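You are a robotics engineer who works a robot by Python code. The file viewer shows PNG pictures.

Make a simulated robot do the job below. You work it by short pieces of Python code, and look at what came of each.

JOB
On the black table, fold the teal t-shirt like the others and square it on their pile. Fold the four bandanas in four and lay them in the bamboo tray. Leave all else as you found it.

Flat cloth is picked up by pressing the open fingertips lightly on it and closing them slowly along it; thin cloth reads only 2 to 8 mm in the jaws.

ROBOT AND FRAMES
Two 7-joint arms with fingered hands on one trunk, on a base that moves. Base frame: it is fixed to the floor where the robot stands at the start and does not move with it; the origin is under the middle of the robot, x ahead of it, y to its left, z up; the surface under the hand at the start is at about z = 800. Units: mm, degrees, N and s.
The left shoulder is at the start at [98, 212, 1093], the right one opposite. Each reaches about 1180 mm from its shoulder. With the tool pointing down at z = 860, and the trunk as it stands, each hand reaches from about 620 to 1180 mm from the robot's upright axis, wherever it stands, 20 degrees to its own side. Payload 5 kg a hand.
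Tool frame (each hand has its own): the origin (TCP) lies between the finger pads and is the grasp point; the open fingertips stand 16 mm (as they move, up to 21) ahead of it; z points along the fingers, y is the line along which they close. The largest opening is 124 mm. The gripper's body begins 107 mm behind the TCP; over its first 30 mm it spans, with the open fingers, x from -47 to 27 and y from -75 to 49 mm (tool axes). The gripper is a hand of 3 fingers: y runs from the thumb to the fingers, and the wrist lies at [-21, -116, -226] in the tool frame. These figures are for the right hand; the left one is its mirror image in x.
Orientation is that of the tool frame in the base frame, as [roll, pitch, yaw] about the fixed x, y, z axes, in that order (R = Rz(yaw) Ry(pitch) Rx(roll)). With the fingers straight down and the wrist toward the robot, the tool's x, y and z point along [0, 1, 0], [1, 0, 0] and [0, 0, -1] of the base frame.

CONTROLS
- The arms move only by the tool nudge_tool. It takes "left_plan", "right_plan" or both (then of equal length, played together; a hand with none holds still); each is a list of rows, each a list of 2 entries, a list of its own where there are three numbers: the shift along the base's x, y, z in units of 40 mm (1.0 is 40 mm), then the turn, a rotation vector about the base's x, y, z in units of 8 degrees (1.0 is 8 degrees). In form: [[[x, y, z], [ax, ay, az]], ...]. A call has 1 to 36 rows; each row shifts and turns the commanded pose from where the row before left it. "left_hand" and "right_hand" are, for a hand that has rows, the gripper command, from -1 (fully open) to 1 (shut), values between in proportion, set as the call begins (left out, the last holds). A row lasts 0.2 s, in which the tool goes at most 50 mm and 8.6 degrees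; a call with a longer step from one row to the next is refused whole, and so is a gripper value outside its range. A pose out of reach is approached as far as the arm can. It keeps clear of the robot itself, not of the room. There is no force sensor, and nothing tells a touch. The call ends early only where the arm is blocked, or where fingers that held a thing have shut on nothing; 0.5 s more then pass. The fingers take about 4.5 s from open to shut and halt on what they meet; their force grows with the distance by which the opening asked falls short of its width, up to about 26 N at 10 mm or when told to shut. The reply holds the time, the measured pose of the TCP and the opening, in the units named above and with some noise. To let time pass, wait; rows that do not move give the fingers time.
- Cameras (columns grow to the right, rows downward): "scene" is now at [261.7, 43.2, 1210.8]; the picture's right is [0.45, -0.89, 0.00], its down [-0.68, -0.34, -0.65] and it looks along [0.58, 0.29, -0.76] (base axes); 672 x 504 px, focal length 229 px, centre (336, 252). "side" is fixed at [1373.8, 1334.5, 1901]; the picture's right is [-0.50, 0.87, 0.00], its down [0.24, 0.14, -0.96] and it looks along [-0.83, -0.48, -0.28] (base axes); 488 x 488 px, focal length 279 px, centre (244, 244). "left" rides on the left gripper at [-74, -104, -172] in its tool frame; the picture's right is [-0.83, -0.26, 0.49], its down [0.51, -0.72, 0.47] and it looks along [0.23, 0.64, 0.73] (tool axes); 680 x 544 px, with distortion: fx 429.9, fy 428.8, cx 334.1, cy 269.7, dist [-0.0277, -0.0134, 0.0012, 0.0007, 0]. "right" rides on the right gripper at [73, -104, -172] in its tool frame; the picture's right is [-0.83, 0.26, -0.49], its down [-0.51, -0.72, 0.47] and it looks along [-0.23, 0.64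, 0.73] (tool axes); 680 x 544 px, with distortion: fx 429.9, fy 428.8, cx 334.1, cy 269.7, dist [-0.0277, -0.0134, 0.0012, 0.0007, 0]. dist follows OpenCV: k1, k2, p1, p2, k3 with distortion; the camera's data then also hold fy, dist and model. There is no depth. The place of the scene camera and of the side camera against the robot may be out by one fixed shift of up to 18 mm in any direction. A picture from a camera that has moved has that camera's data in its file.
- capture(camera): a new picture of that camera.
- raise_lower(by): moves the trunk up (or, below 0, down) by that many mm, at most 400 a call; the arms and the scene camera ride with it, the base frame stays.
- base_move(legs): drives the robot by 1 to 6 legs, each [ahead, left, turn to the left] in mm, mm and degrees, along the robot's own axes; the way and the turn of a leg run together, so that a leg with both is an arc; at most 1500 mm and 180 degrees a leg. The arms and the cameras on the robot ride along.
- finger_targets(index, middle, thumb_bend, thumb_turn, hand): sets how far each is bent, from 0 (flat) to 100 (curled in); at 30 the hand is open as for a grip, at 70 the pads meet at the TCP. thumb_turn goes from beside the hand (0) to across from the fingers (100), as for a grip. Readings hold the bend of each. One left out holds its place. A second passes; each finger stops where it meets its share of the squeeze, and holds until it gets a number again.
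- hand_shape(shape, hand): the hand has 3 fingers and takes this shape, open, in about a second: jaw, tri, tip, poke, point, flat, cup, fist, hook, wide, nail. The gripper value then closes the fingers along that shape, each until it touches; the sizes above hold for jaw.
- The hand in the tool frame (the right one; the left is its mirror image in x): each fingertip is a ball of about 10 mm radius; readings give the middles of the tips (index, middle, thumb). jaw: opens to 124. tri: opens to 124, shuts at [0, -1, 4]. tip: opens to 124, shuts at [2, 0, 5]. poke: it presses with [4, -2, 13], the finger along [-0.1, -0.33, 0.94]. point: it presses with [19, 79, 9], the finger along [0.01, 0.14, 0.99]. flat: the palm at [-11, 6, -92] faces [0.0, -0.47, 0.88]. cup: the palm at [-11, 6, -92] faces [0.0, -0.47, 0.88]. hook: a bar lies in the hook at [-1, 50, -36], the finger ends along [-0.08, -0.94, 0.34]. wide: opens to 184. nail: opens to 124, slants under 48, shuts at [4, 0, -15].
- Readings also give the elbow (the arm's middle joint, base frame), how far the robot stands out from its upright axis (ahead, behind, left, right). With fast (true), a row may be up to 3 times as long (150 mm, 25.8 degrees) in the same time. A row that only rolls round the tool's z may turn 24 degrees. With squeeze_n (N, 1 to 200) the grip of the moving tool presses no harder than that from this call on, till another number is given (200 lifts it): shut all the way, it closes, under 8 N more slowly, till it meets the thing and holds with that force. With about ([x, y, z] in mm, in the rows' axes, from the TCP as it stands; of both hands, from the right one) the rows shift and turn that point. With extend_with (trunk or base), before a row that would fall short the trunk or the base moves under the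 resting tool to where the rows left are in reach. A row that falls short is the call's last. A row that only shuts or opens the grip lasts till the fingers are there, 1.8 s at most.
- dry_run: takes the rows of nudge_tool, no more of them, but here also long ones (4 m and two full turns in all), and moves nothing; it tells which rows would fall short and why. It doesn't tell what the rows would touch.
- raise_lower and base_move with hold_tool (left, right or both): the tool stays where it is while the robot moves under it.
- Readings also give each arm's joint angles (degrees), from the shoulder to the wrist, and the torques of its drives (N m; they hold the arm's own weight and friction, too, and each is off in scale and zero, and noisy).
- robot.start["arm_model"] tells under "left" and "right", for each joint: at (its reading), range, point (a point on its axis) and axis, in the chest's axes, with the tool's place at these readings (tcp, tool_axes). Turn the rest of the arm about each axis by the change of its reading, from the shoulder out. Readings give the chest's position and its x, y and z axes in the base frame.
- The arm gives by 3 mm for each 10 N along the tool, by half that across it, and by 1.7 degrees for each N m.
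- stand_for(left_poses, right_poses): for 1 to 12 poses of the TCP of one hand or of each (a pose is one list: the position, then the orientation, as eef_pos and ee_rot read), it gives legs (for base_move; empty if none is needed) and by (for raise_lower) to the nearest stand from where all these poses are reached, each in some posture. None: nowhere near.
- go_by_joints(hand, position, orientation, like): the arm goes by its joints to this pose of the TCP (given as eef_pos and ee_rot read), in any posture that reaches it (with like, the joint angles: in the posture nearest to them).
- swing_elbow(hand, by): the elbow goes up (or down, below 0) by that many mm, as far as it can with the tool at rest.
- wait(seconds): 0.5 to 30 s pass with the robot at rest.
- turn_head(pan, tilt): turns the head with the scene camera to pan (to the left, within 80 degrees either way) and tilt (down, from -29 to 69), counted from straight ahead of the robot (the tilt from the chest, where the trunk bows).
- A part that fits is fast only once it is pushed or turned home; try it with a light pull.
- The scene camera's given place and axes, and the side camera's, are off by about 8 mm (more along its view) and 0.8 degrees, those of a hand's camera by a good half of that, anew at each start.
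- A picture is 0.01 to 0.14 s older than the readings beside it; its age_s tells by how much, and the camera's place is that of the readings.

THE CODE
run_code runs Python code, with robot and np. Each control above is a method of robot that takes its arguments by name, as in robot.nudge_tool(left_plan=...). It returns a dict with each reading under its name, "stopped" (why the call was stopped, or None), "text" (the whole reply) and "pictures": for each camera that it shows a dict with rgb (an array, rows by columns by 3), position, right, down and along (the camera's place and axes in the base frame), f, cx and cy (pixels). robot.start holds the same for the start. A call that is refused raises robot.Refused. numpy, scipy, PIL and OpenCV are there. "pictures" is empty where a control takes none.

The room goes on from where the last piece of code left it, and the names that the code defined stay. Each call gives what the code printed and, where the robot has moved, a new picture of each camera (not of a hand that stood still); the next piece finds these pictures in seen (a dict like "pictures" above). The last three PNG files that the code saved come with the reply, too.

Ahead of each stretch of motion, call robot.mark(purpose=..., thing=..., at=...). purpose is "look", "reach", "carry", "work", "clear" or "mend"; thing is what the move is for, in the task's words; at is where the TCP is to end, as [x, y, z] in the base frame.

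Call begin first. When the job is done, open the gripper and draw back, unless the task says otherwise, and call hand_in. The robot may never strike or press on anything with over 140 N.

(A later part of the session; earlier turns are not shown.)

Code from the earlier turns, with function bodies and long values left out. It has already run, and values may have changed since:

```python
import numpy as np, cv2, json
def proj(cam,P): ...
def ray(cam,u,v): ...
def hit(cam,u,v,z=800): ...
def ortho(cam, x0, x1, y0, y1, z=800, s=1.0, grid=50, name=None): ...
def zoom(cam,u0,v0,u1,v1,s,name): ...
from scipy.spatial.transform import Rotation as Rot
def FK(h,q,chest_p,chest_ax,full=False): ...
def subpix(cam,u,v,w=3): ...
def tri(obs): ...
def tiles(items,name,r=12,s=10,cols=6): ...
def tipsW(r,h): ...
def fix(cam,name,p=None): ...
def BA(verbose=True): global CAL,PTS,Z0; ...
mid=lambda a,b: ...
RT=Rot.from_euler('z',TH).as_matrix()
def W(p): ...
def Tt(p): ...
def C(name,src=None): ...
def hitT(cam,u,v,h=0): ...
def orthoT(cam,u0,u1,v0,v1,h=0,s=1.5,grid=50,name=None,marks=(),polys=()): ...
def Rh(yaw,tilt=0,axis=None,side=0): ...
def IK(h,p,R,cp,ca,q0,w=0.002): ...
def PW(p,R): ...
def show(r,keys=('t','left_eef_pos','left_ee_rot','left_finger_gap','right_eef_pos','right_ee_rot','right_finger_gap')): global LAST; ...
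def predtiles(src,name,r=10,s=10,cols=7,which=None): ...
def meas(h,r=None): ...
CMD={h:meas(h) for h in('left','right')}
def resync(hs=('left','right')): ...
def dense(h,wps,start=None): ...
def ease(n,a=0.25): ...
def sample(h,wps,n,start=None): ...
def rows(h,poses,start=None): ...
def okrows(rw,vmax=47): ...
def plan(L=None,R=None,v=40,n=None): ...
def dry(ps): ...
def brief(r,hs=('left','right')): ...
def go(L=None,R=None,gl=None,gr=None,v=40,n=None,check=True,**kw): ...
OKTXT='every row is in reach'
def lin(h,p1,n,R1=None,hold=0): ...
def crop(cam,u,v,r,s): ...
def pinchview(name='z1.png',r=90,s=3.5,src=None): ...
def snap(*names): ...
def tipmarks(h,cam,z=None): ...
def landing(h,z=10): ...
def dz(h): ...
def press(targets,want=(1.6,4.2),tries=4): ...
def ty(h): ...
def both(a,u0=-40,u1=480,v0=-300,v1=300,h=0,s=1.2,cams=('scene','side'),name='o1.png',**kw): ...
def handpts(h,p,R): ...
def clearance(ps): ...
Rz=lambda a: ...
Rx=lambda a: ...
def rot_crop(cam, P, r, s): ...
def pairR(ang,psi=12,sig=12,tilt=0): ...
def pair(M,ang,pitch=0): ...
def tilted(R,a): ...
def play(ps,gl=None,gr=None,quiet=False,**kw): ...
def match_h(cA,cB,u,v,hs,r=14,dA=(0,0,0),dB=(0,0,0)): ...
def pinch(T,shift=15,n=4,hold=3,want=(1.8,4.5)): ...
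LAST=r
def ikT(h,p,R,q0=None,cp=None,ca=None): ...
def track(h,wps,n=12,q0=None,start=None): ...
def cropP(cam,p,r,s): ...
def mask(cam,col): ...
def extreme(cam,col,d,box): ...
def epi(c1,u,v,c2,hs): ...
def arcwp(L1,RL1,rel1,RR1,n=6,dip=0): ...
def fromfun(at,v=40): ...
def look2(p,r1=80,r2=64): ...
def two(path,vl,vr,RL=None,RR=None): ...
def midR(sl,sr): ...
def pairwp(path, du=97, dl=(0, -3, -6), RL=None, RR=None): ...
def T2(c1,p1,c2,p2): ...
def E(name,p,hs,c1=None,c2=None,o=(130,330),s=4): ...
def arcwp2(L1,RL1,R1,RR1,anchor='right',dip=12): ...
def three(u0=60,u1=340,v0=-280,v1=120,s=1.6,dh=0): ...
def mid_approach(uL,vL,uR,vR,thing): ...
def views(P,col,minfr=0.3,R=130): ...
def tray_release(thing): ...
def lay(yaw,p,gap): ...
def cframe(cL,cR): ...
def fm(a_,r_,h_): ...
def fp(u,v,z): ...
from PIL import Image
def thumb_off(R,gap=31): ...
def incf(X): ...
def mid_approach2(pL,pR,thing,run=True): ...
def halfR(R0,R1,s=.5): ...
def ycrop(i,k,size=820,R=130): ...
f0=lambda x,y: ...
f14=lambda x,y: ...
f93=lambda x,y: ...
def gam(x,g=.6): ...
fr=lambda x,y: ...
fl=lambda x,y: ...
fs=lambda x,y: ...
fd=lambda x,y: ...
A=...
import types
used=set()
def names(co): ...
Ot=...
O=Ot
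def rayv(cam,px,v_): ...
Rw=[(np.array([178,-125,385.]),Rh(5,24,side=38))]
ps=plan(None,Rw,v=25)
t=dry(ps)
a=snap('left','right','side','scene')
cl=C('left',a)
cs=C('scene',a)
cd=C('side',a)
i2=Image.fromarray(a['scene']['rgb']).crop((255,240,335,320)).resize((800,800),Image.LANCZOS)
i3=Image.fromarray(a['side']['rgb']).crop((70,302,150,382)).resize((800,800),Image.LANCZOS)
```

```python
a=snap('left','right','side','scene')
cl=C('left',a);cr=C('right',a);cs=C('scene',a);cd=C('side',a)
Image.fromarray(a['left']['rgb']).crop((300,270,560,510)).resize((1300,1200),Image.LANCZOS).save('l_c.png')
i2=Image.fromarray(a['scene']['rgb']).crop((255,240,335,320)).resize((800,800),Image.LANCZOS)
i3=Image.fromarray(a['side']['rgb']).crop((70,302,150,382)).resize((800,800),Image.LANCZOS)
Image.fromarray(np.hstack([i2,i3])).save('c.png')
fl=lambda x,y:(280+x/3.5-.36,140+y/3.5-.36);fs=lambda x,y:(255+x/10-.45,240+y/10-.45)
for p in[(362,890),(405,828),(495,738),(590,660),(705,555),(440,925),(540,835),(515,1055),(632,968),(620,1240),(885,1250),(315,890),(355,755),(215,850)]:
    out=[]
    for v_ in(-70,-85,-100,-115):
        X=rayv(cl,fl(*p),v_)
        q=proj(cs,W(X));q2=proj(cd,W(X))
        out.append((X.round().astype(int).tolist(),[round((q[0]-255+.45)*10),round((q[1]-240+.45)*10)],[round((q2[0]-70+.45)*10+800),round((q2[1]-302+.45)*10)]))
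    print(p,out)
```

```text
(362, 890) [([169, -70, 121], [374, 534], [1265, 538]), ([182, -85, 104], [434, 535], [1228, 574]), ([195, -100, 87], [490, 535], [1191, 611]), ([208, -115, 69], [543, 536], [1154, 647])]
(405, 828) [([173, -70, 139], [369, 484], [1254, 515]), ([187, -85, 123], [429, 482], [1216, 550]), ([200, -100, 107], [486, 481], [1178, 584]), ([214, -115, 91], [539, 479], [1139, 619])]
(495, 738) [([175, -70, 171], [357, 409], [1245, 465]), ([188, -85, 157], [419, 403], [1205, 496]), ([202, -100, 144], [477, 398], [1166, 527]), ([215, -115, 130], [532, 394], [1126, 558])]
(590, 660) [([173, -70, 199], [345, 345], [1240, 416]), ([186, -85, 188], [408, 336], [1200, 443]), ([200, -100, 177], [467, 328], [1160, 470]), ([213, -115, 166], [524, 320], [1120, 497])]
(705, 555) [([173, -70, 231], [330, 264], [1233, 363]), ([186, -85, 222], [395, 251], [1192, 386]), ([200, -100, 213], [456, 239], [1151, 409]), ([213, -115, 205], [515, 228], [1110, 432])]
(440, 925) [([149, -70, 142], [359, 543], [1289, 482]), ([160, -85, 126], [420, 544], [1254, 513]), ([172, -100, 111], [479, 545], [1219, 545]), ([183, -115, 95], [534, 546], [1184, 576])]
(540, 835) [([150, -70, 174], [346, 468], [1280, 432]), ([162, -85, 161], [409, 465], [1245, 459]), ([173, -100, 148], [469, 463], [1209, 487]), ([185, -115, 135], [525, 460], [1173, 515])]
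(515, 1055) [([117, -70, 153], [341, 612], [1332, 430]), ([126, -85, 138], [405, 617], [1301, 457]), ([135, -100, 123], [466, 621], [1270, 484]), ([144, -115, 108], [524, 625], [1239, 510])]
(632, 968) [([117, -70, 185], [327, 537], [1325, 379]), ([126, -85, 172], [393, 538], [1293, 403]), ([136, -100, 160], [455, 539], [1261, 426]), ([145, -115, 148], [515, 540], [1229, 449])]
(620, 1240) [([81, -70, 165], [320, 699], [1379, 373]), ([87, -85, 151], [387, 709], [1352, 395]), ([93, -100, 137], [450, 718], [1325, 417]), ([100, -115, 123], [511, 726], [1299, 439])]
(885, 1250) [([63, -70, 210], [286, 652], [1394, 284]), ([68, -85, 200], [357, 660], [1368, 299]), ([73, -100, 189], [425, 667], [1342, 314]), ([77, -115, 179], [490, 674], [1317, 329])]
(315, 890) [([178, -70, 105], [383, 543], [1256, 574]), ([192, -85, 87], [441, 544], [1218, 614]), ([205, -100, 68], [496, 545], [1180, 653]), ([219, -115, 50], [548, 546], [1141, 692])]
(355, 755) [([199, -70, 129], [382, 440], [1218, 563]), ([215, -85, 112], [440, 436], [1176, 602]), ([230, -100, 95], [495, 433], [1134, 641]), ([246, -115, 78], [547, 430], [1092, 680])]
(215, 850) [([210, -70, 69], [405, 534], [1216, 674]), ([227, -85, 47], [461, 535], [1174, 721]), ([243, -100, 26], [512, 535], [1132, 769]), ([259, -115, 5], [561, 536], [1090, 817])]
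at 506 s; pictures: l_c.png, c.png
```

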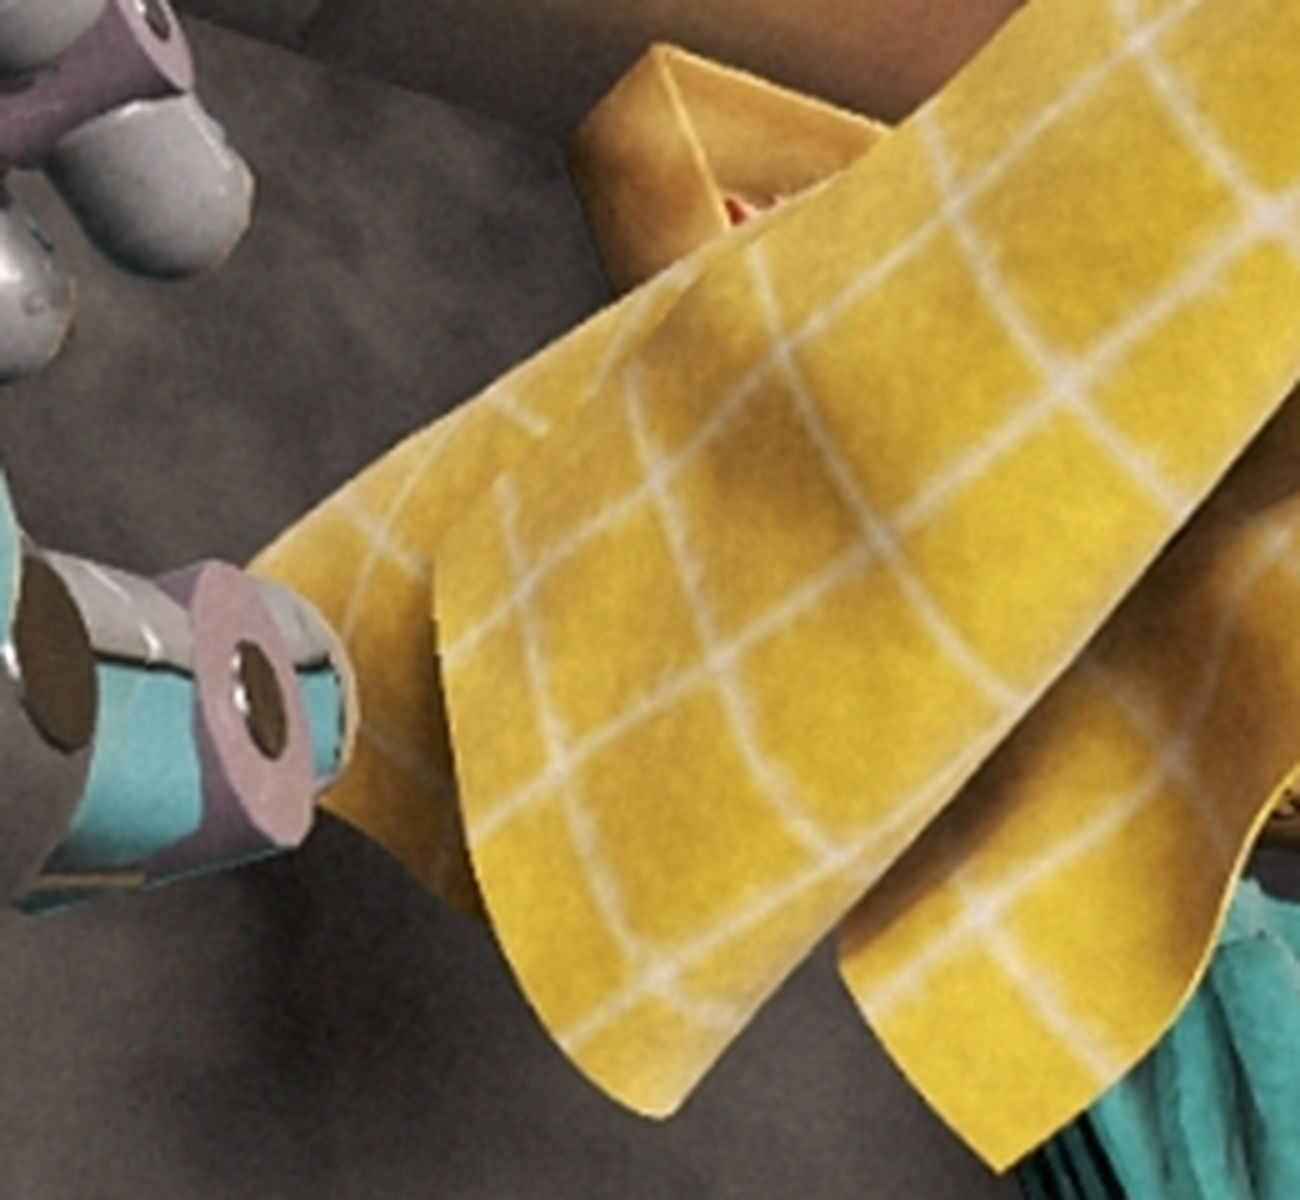

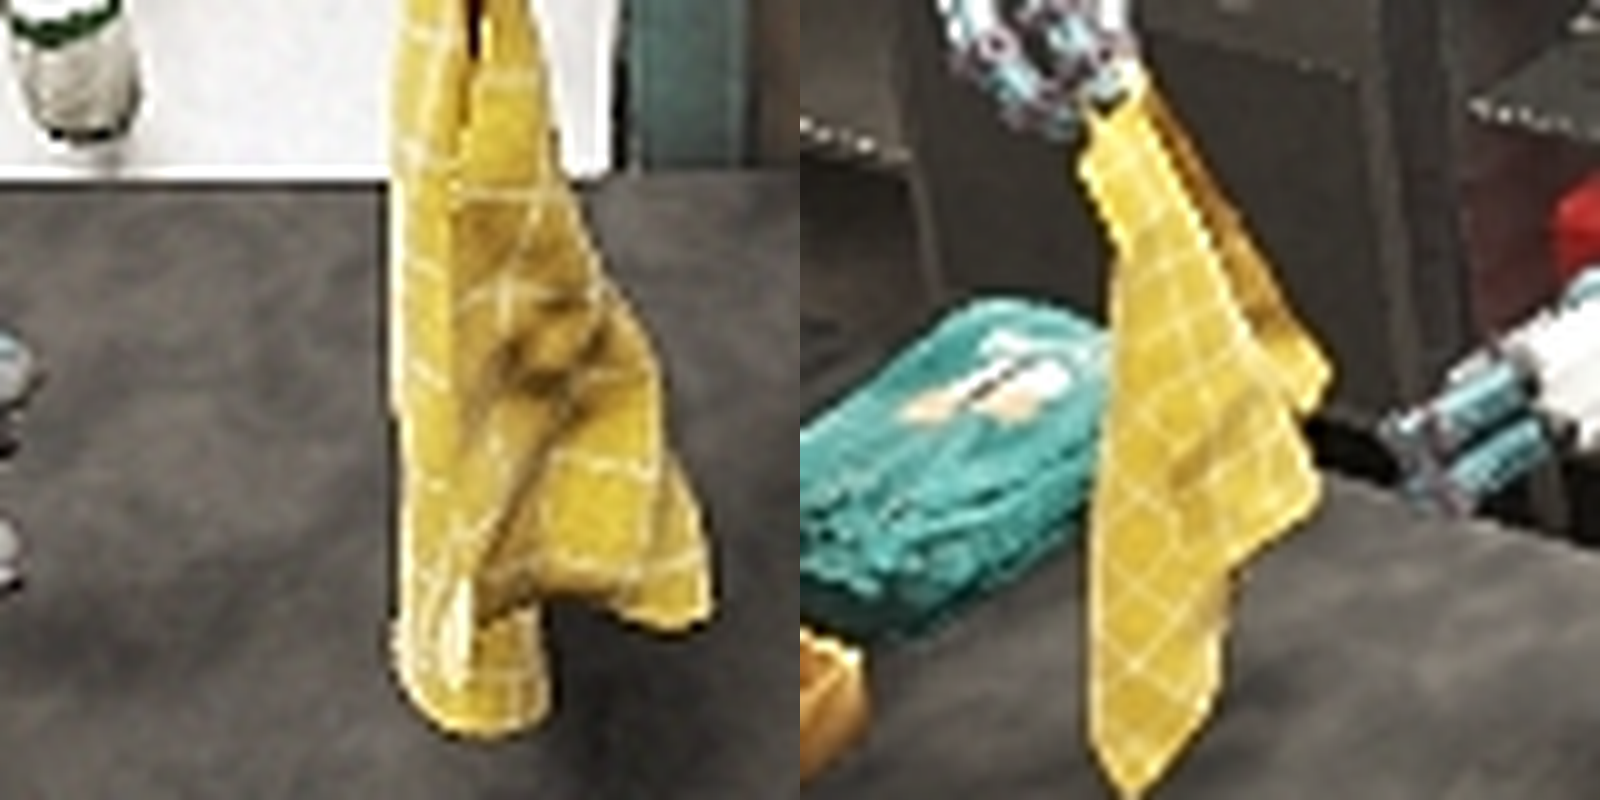

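```python
import time
prev=a
for i in range(3):
    time.sleep(1.5)
    a=snap('left')
    print(np.abs(a['left']['rgb'][270:510,300:560].astype(int)-prev['left']['rgb'][270:510,300:560].astype(int)).mean());prev=a
a=snap('left','right','side','scene')
cl=C('left',a);cr=C('right',a);cs=C('scene',a);cd=C('side',a)
Image.fromarray(a['left']['rgb']).crop((300,270,560,510)).resize((1300,1200),Image.LANCZOS).save('l_c.png')
i2=Image.fromarray(a['scene']['rgb']).crop((255,200,375,320)).resize((960,960),Image.LANCZOS)
i3=Image.fromarray(a['side']['rgb']).crop((60,290,156,386)).resize((960,960),Image.LANCZOS)
Image.fromarray(np.hstack([i2,i3])).save('c.png')
Image.fromarray(a['right']['rgb']).crop((230,320,430,544)).resize((800,896),Image.LANCZOS).save('r_c.png')
```

```text
10.185667735042735
4.627430555555556
4.166073717948718
at 506 s; pictures: l_c.png, c.png, r_c.png
```

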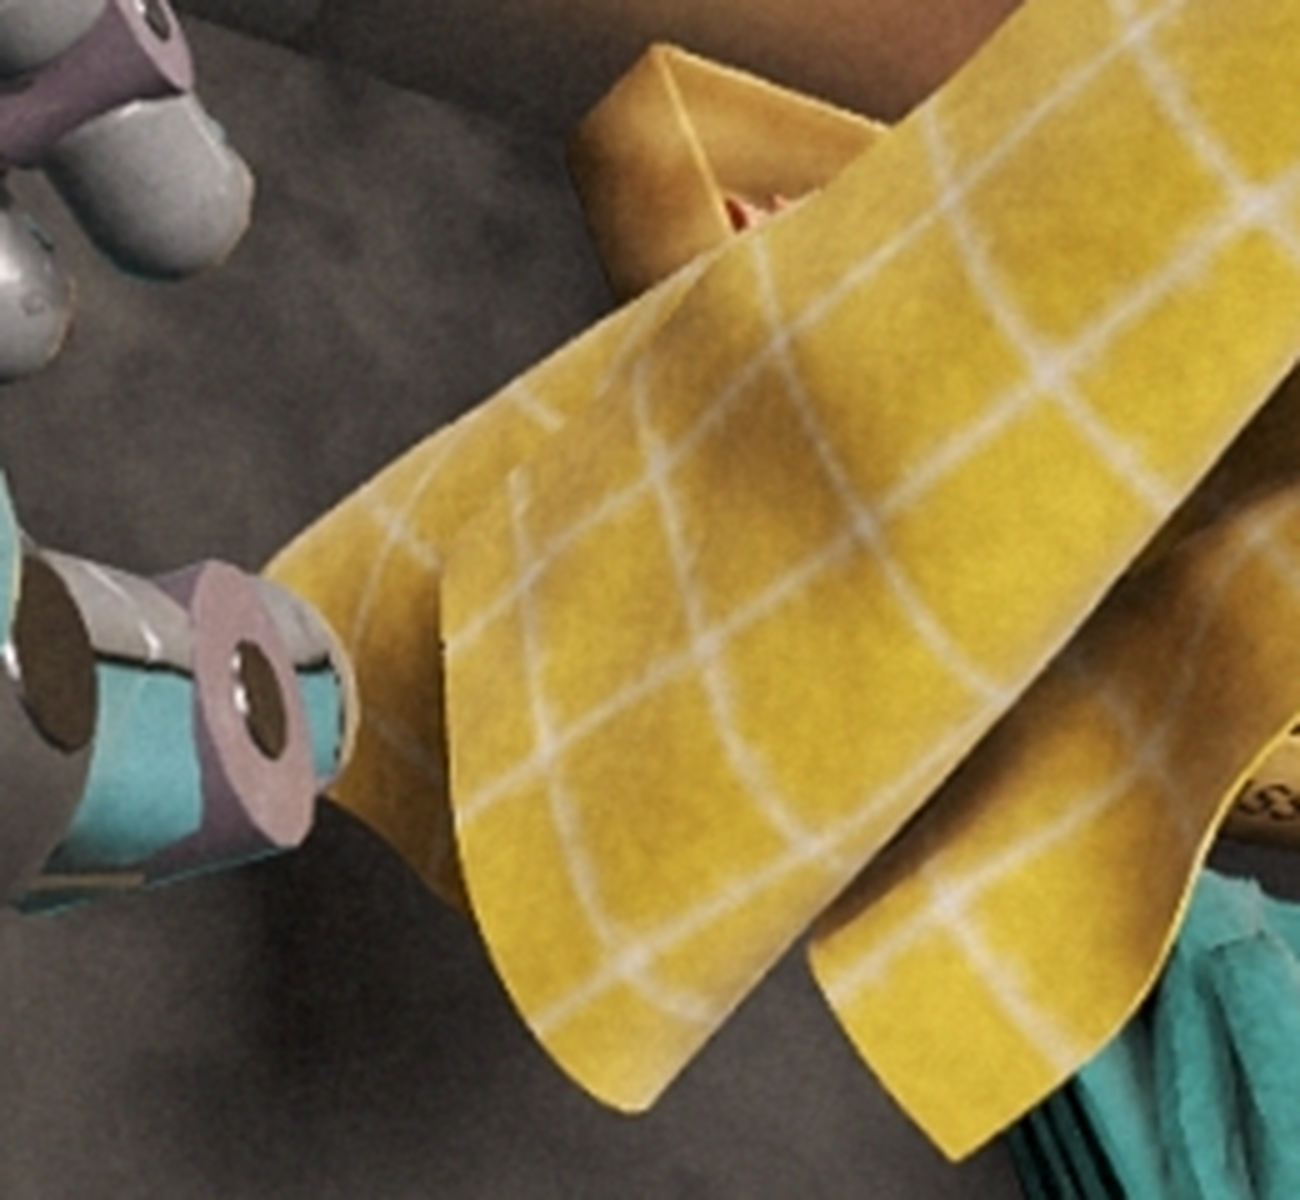

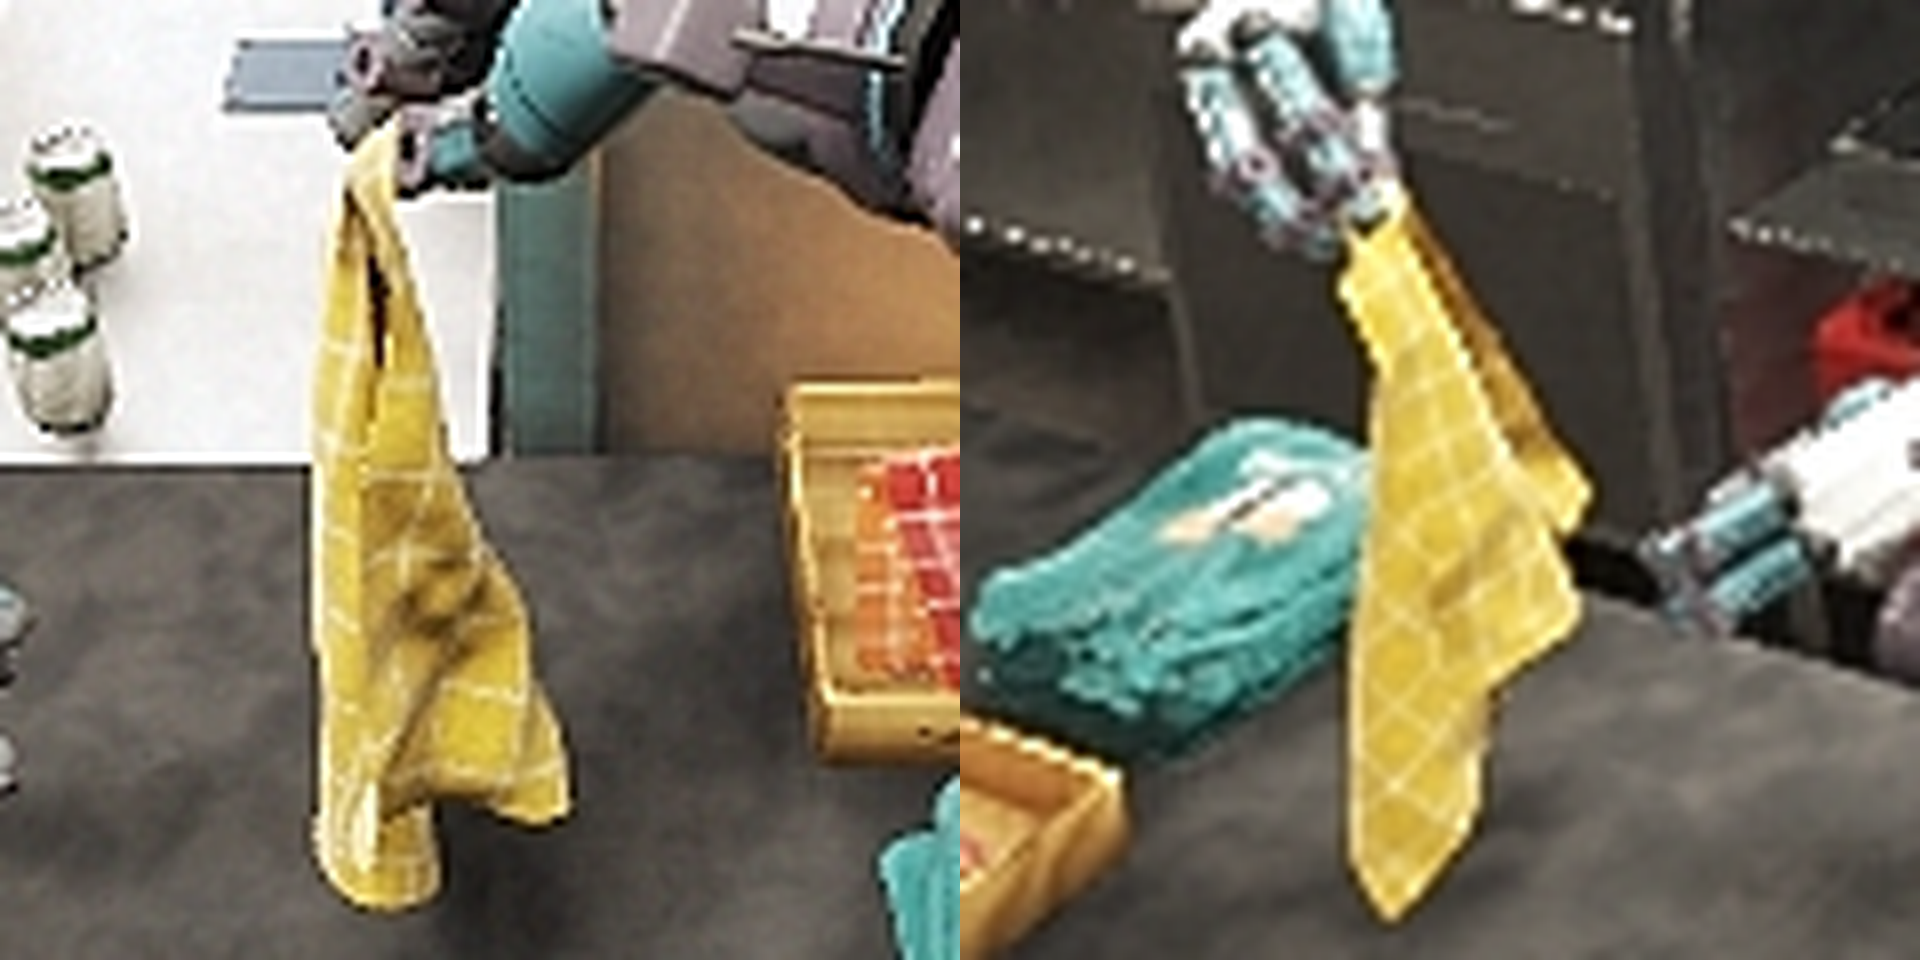

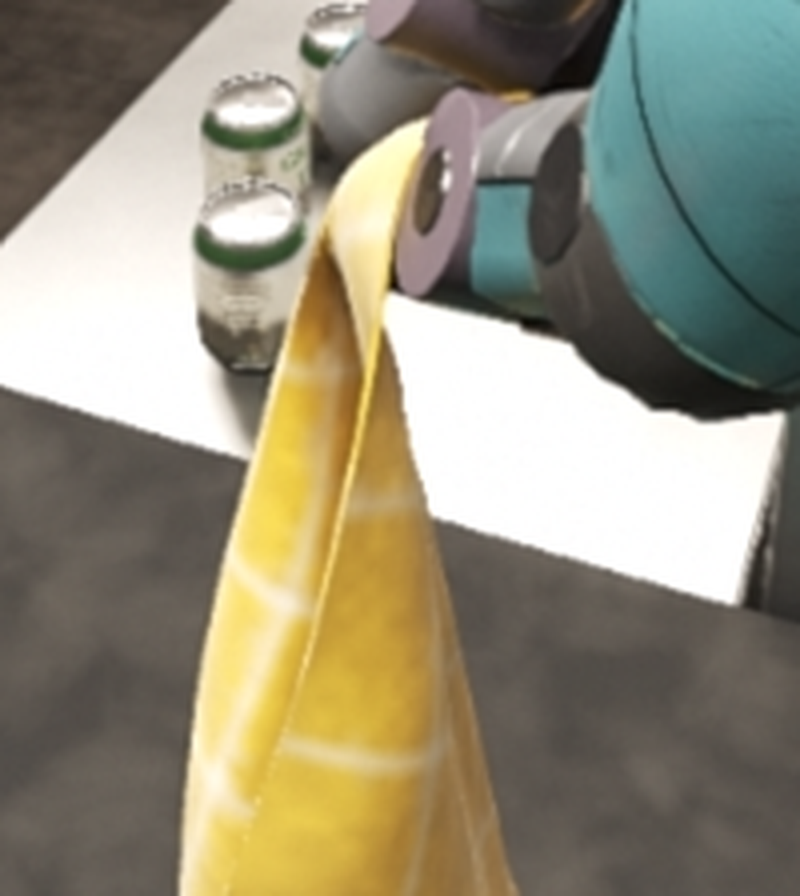

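```python
fl=lambda x,y:(300+x/5-.4,270+y/5-.4);fs=lambda x,y:(255+x/8-.44,200+y/8-.44);fd=lambda x,y:(60+(x-960)/10-.45,290+y/10-.45)
for nm,p in dict(tip=(955,1162),e1a=(1070,1065),e1b=(1195,850),e1c=(1295,720),x11=(945,905),x21=(1150,755),e2a=(838,995),e2bend=(810,945),tube=(635,1110)).items():
    out=[]
    for v_ in(-100,-130,-145,-160,-175):
        X=rayv(cl,fl(*p),v_)
        q=proj(cs,W(X));q2=proj(cd,W(X))
        out.append((X.round().astype(int).tolist(),[round((q[0]-255+.44)*8),round((q[1]-200+.44)*8)],[round((q2[0]-60+.45)*10+960),round((q2[1]-290+.45)*10)]))
    print(nm,out)
imgs=[snap('scene')['scene']['rgb'].astype(float) for i in range(6)]
m=np.mean(imgs,0).astype(np.uint8)
Image.fromarray(m).crop((285,255,335,320)).resize((900,1170),Image.BICUBIC).save('c.png')
```

```text
tip [([80, -100, 161], [350, 886], [1598, 486]), ([91, -130, 136], [449, 900], [1547, 523]), ([96, -145, 124], [496, 906], [1522, 541]), ([101, -160, 112], [540, 912], [1496, 559]), ([107, -175, 99], [583, 918], [1471, 578])]
e1a [([83, -100, 181], [345, 840], [1589, 458]), ([94, -130, 159], [446, 850], [1537, 491]), ([100, -145, 148], [493, 854], [1511, 508]), ([106, -160, 137], [538, 858], [1485, 524]), ([111, -175, 126], [582, 862], [1459, 541])]
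e1b [([96, -100, 207], [341, 755], [1566, 429]), ([109, -130, 189], [442, 757], [1509, 460]), ([116, -145, 180], [490, 758], [1481, 475]), ([122, -160, 171], [536, 759], [1453, 490]), ([129, -175, 161], [581, 759], [1425, 504])]
e1c [([103, -100, 225], [337, 703], [1553, 407]), ([116, -130, 209], [440, 700], [1494, 434]), ([123, -145, 201], [488, 698], [1465, 448]), ([130, -160, 193], [535, 697], [1436, 462]), ([137, -175, 185], [580, 695], [1406, 475])]
x11 [([106, -100, 172], [354, 799], [1560, 495]), ([120, -130, 149], [451, 804], [1503, 533]), ([127, -145, 138], [496, 807], [1474, 553]), ([134, -160, 126], [540, 809], [1446, 572]), ([141, -175, 115], [582, 812], [1418, 591])]
x21 [([108, -100, 207], [344, 727], [1550, 441]), ([122, -130, 189], [444, 726], [1490, 473]), ([130, -145, 180], [491, 725], [1461, 489]), ([137, -160, 170], [537, 725], [1431, 505]), ([144, -175, 161], [580, 725], [1402, 521])]
e2a [([103, -100, 151], [359, 843], [1568, 525]), ([117, -130, 126], [454, 852], [1512, 567]), ([124, -145, 113], [499, 856], [1484, 588]), ([131, -160, 100], [541, 860], [1457, 609]), ([138, -175, 87], [582, 864], [1429, 630])]
e2bend [([111, -100, 150], [361, 828], [1558, 536]), ([126, -130, 123], [455, 836], [1501, 580]), ([133, -145, 110], [500, 839], [1472, 601]), ([140, -160, 97], [542, 843], [1444, 623]), ([148, -175, 84], [582, 846], [1415, 645])]
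tube [([105, -100, 110], [369, 910], [1576, 590]), ([119, -130, 79], [461, 924], [1521, 641]), ([126, -145, 63], [504, 931], [1494, 666]), ([133, -160, 47], [545, 937], [1467, 691]), ([140, -175, 32], [584, 943], [1440, 716])]
at 506 s; pictures: c.png
```

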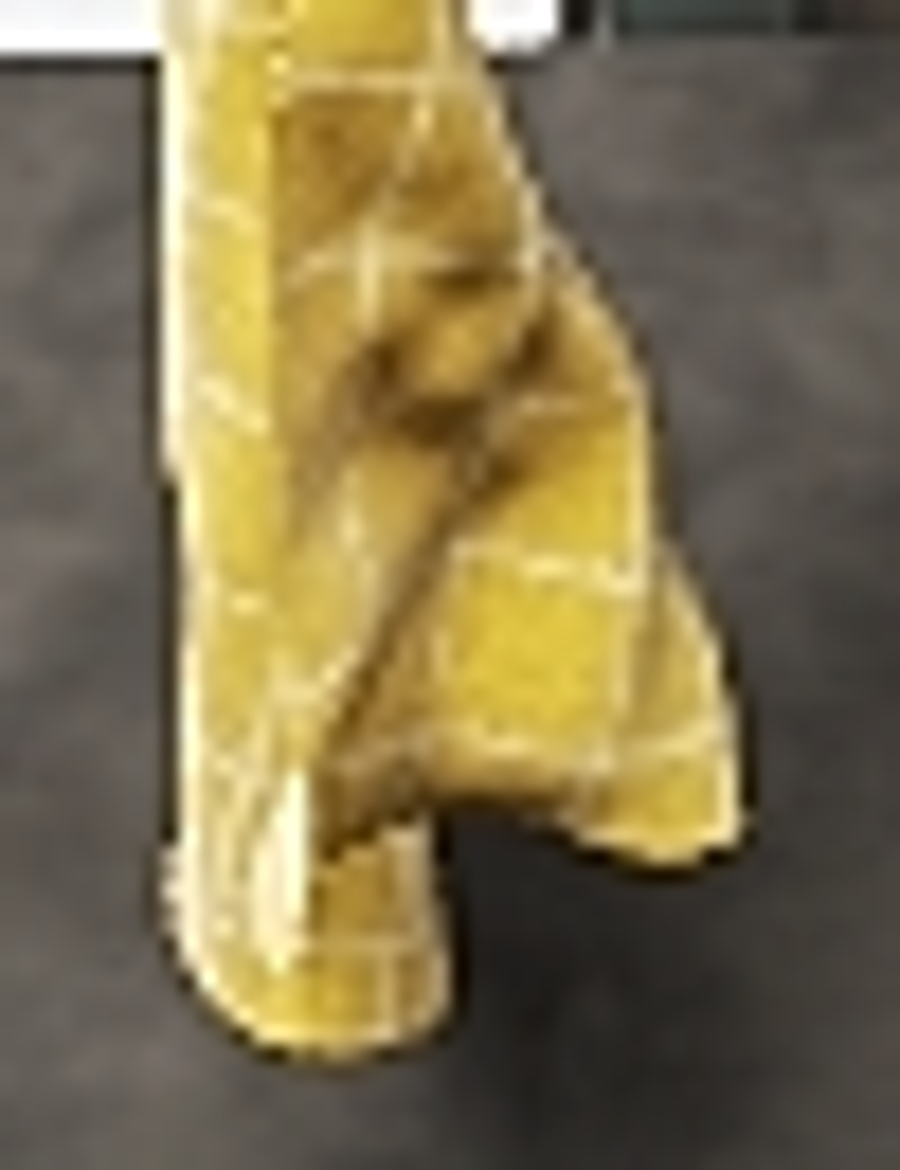

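```python
def rz(d): return Rot.from_euler('z',d,degrees=True).as_matrix()
for dl_ in(-35,-45,-55):
  for ph in((235,-140,385),(260,-150,385)):
    ph=np.array(ph,float);RRp=Rh(5+dl_,24,side=38)
    q,e,m=track('right',[(ph,RRp)])
    pgl=ph+rz(dl_)@np.array([-78,19,172-385.]);RLg=Rh(85+dl_,0,side=-65)
    wl=[(pgl-55*RLg[:,2],RLg),(pgl,RLg)]
    q2,e2,m2=track('left',wl)
    ps=plan(wl,[(ph,RRp)],v=30)
    print(dl_,ph,pgl.round(),'R',q.round(),round(e,2),round(m),'L',q2.round(),round(e2,2),round(m2),min(clearance(ps)),dry(ps)[:50].replace('\n',' '))
```

```text
-35 [ 235. -140.  385.] [182. -80. 172.] R [ 80.  32. -62. 129.   5. -95. 103.] 0.0 12 L [ 43.  43. -55. 130. -20. -72. 144.] 0.0 7 130 every row is in reach left fingertips at the last 
-35 [ 260. -150.  385.] [207. -90. 172.] R [ 80.  33. -61. 126.   6. -91. 102.] 0.0 12 L [ 45.  41. -55. 126. -19. -72. 143.] 0.0 9 130 every row is in reach left fingertips at the last 
-45 [ 235. -140.  385.] [193. -71. 172.] R [ 115.   31. -100.  127.   22. -100.  139.] 0.02 11 L [ 44.  49. -54. 128. -13. -58. 142.] 0.0 10 130 every row is in reach left fingertips at the last 
-45 [ 260. -150.  385.] [218. -81. 172.] R [ 101.   33.  -85.  124.   13. -100.  125.] 0.01 12 L [ 47.  47. -55. 125. -12. -57. 141.] 0.0 13 130 every row is in reach left fingertips at the last 
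-55 [ 235. -140.  385.] [206. -65. 172.] R [ 131.   21. -115.  124.   37. -103.  159.] 0.0 11 L [ 48.  54. -55. 124.  -5. -43. 138.] 0.0 16 130 every row is in reach left fingertips at the last 
-55 [ 260. -150.  385.] [231. -75. 172.] R [ 130.   23. -115.  121.   35. -100.  156.] 0.01 11 L [ 50.  51. -56. 121.  -3. -43. 137.] 0.0 18 130 every row is in reach left fingertips at the last
at 506 s; pictures: scene, side
```

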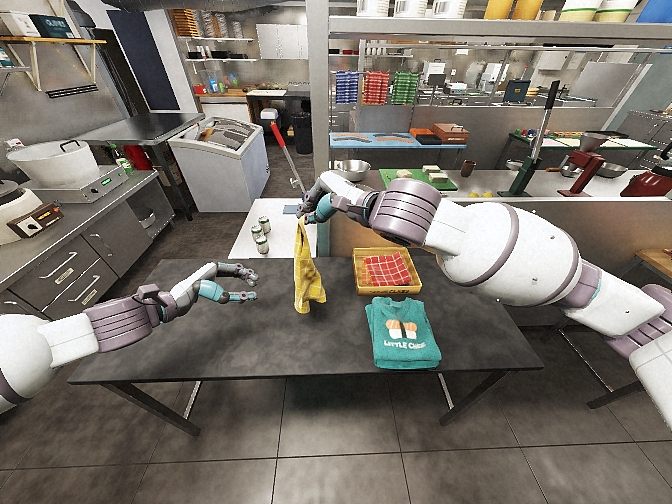

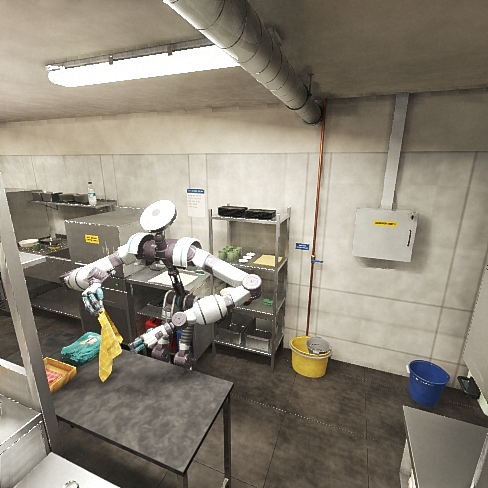

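```python
dl_=-40;ph=np.array([258,-150,385.]);RRp=Rh(5+dl_,24,side=38)
pgl=ph+rz(dl_)@np.array([-78,19,172-385.]);RLg=Rh(85+dl_,0,side=-66)
ps=plan([(pgl-72*RLg[:,2]+[0,0,-8],RLg)],[(ph,RRp)],v=18);print(pgl,len(ps['left']),clearance(ps))
t=dry(ps);assert t.lower().startswith(OKTXT),t
robot.mark(purpose='reach',thing='yellow bandana, second corner',at=list(W(pgl)))
r=play(ps)
for i in range(3):
    time.sleep(1.0);a=snap('left')
```

```text
[210.46149802 -85.30772203 172.        ] 6 [203, 200, 199, 188, 164, 145]
t508.2 left T [165.  -38.9 193.3] dev [ 1.1 -0.1  0. ] [ 0.1  0.1 -0. ] gap 33.0 bend [59.0, 59.0, 60.0, 100.0] tips [[189.7, -25.3, 198.2], [183.0, -17.9, 176.8], [147.4, -61.0, 191.2]] q [39, 52, -50, 134, -15, -64, 144] elb [-290.  412.  221.]
t508.2 right T [ 259.9 -148.4  384.5] dev [ 1.9  1.6 -0.5] [ 0.1 -0.2 -0.2] gap 0.0 bend [70.0, 71.0, 70.0, 100.0] tips [[268.0, -142.7, 386.6], [260.3, -160.5, 372.7], [254.6, -145.0, 378.3]] q [80, 30, -61, 125, 2, -98, 104] elb [ -35. -578.  313.]
at 510 s; pictures: scene, right, left, side
```

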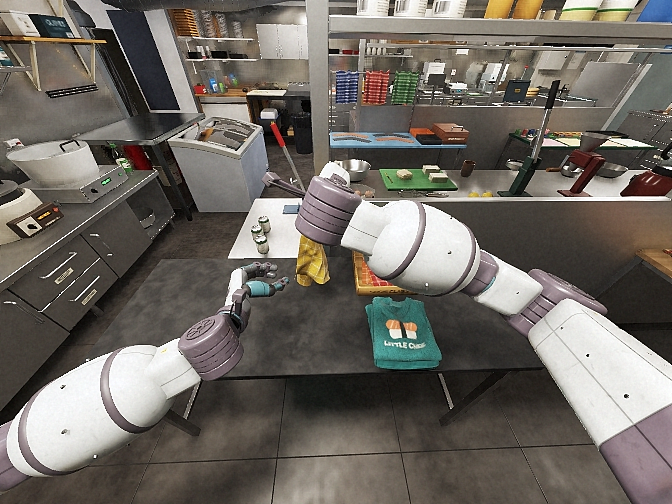

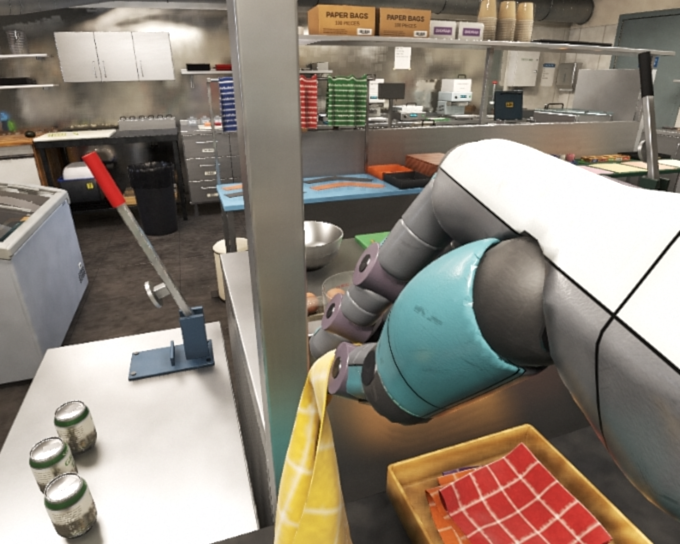

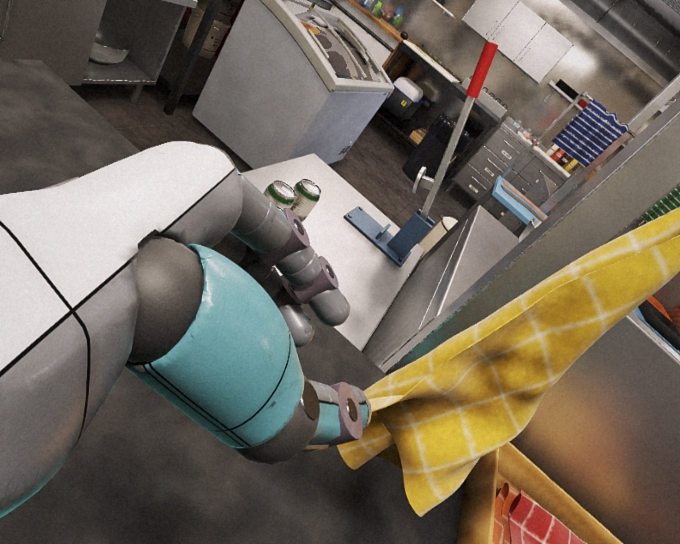

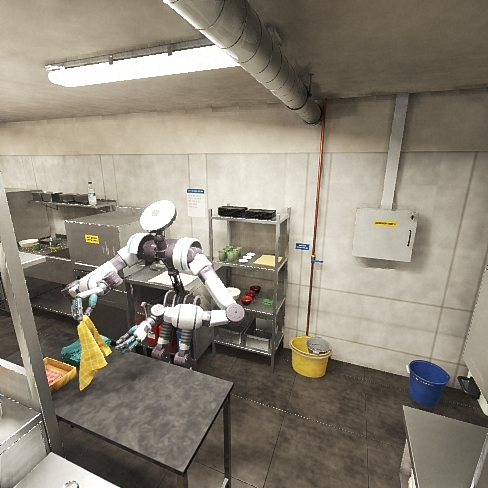

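```python
time.sleep(1.5)
a=snap('left','right','side','scene')
cl=C('left',a);cr=C('right',a);cs=C('scene',a);cd=C('side',a)
Image.fromarray(a['left']['rgb']).crop((280,200,600,480)).resize((1280,1120),Image.LANCZOS).save('l_c.png')
i2=Image.fromarray(a['scene']['rgb']).crop((255,200,375,320)).resize((960,960),Image.LANCZOS)
i3=Image.fromarray(a['side']['rgb']).crop((50,295,146,391)).resize((960,960),Image.LANCZOS)
Image.fromarray(np.hstack([i2,i3])).save('c.png')
```

```text
at 510 s; pictures: l_c.png, c.png
```

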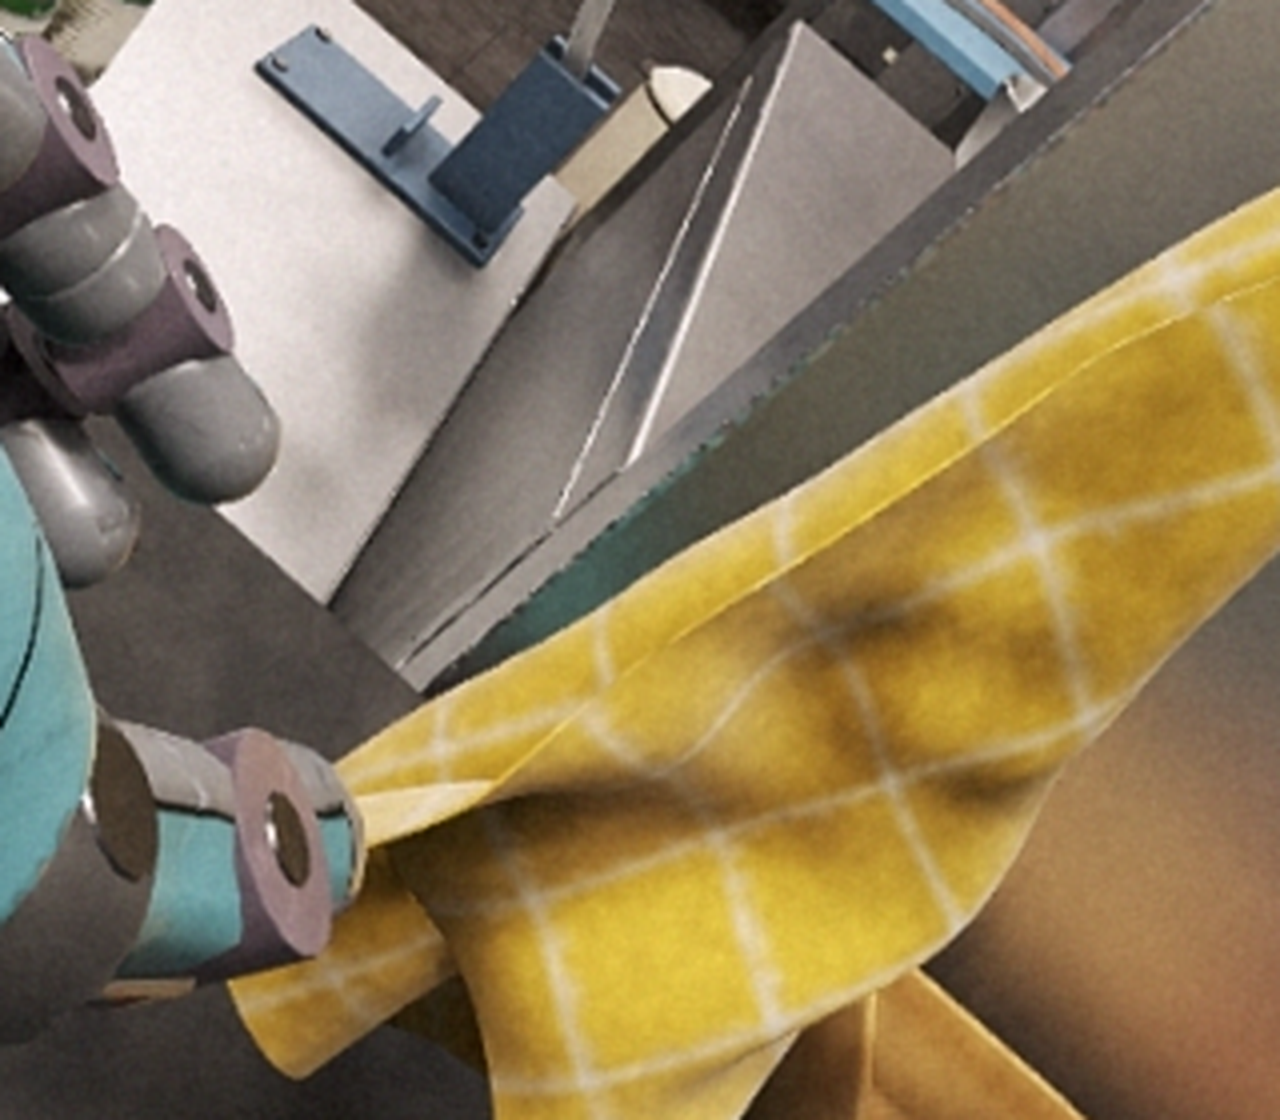

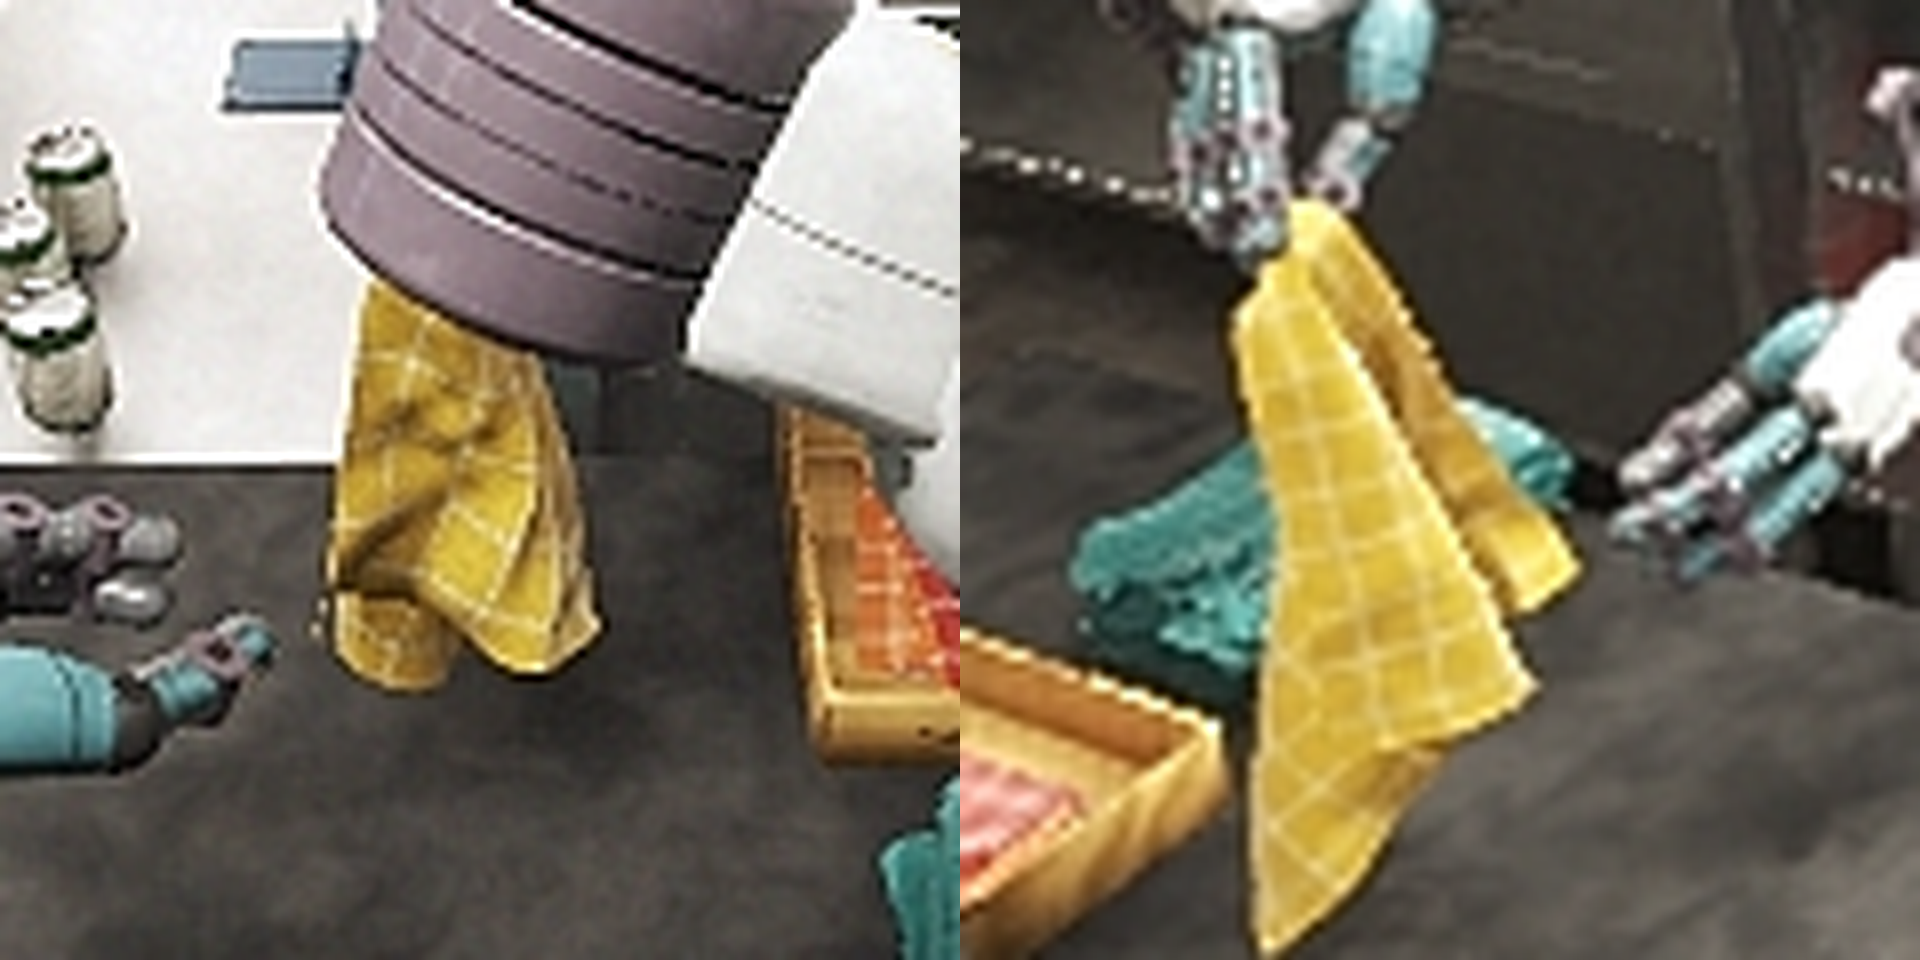

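```python
fl=lambda x,y:(280+x/4-.38,200+y/4-.38);fs=lambda x,y:(255+x/8-.44,200+y/8-.44);fd=lambda x,y:(50+(x-960)/10-.45,295+y/10-.45)
p,R=meas('left')
X,e=T2(cs,fs(316,637),cd,fd(1582,570));print('tip',X,e,((X-p)@R).round(),(proj(cl,W(X))-[280,200])*4)
for nm,pp in dict(e1a=(500,780),e1b=(600,690),e1c=(780,575),e1d=(980,440),e2=(375,848),e2b=(425,910),x21=(660,772),x12=(495,850),tube=(232,985),tubeS=(440,700),tubeS2=(600,615)).items():
    out=[]
    for v_ in(-70,-85,-100,-115):
        X=rayv(cl,fl(*pp),v_)
        q=proj(cs,W(X));q2=proj(cd,W(X))
        out.append((X.round().astype(int).tolist(),[round((q[0]-255+.44)*8),round((q[1]-200+.44)*8)],[round((q2[0]-50+.45)*10+960),round((q2[1]-295+.45)*10)]))
    print(nm,out)
for t_ in (p+np.array(LAST['left_fingertips'])@R.T):
    q=proj(cs,W(t_));q2=proj(cd,W(t_));print(t_.round(),[round((q[0]-255+.44)*8),round((q[1]-200+.44)*8)],[round((q2[0]-50+.45)*10+960),round((q2[1]-295+.45)*10)])
```

```text
tip [189. -77. 158.] [2.3, 2.3] [ 14. -10.  54.] [312.96829478 861.12008988]
e1a [([145, -70, 224], [256, 605], [1635, 415]), ([192, -85, 189], [327, 574], [1552, 517]), ([239, -100, 155], [385, 549], [1465, 623]), ([285, -115, 120], [435, 527], [1374, 733])]
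e1b [([148, -70, 239], [252, 567], [1628, 394]), ([196, -85, 209], [322, 529], [1541, 489]), ([243, -100, 178], [381, 496], [1450, 589]), ([291, -115, 148], [432, 468], [1355, 693])]
e1c [([142, -70, 264], [238, 523], [1631, 344]), ([188, -85, 243], [309, 473], [1544, 423]), ([233, -100, 221], [370, 431], [1454, 505]), ([279, -115, 199], [422, 394], [1361, 590])]
e1d [([138, -70, 287], [226, 478], [1631, 301]), ([182, -85, 273], [298, 416], [1545, 365]), ([227, -100, 259], [359, 363], [1455, 432]), ([271, -115, 244], [413, 316], [1361, 501])]
e2 [([154, -70, 199], [269, 638], [1629, 466]), ([203, -85, 156], [338, 615], [1543, 585]), ([252, -100, 113], [396, 597], [1454, 710]), ([301, -115, 70], [444, 581], [1361, 839])]
e2b [([128, -70, 219], [252, 654], [1661, 405]), ([169, -85, 183], [322, 634], [1587, 502]), ([211, -100, 147], [382, 616], [1511, 603]), ([252, -115, 110], [433, 601], [1433, 706])]
x21 [([122, -70, 254], [234, 596], [1663, 341]), ([160, -85, 228], [306, 562], [1590, 417]), ([199, -100, 203], [367, 532], [1514, 496]), ([238, -115, 178], [420, 506], [1436, 577])]
x12 [([130, -70, 229], [248, 630], [1657, 390]), ([172, -85, 196], [319, 603], [1581, 483]), ([213, -100, 163], [379, 581], [1503, 579]), ([255, -115, 130], [430, 562], [1422, 678])]
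tube [([146, -70, 174], [275, 702], [1646, 497]), ([193, -85, 124], [344, 692], [1566, 627]), ([240, -100, 73], [401, 683], [1484, 760]), ([287, -115, 22], [449, 676], [1400, 897])]
tubeS [([186, -70, 196], [280, 572], [1580, 506]), ([246, -85, 153], [349, 539], [1475, 643]), ([306, -100, 109], [405, 511], [1364, 788]), ([366, -115, 66], [451, 488], [1246, 940])]
tubeS2 [([169, -70, 233], [262, 534], [1598, 426]), ([224, -85, 201], [332, 490], [1498, 535]), ([278, -100, 169], [389, 454], [1394, 649]), ([332, -115, 137], [438, 423], [1285, 769])]
[190. -25. 198.] [153, 564] [1643, 527]
[183. -18. 177.] [139, 620] [1669, 558]
[147. -61. 191.] [242, 667] [1653, 475]
at 510 s; pictures: none, as the robot has not moved
```

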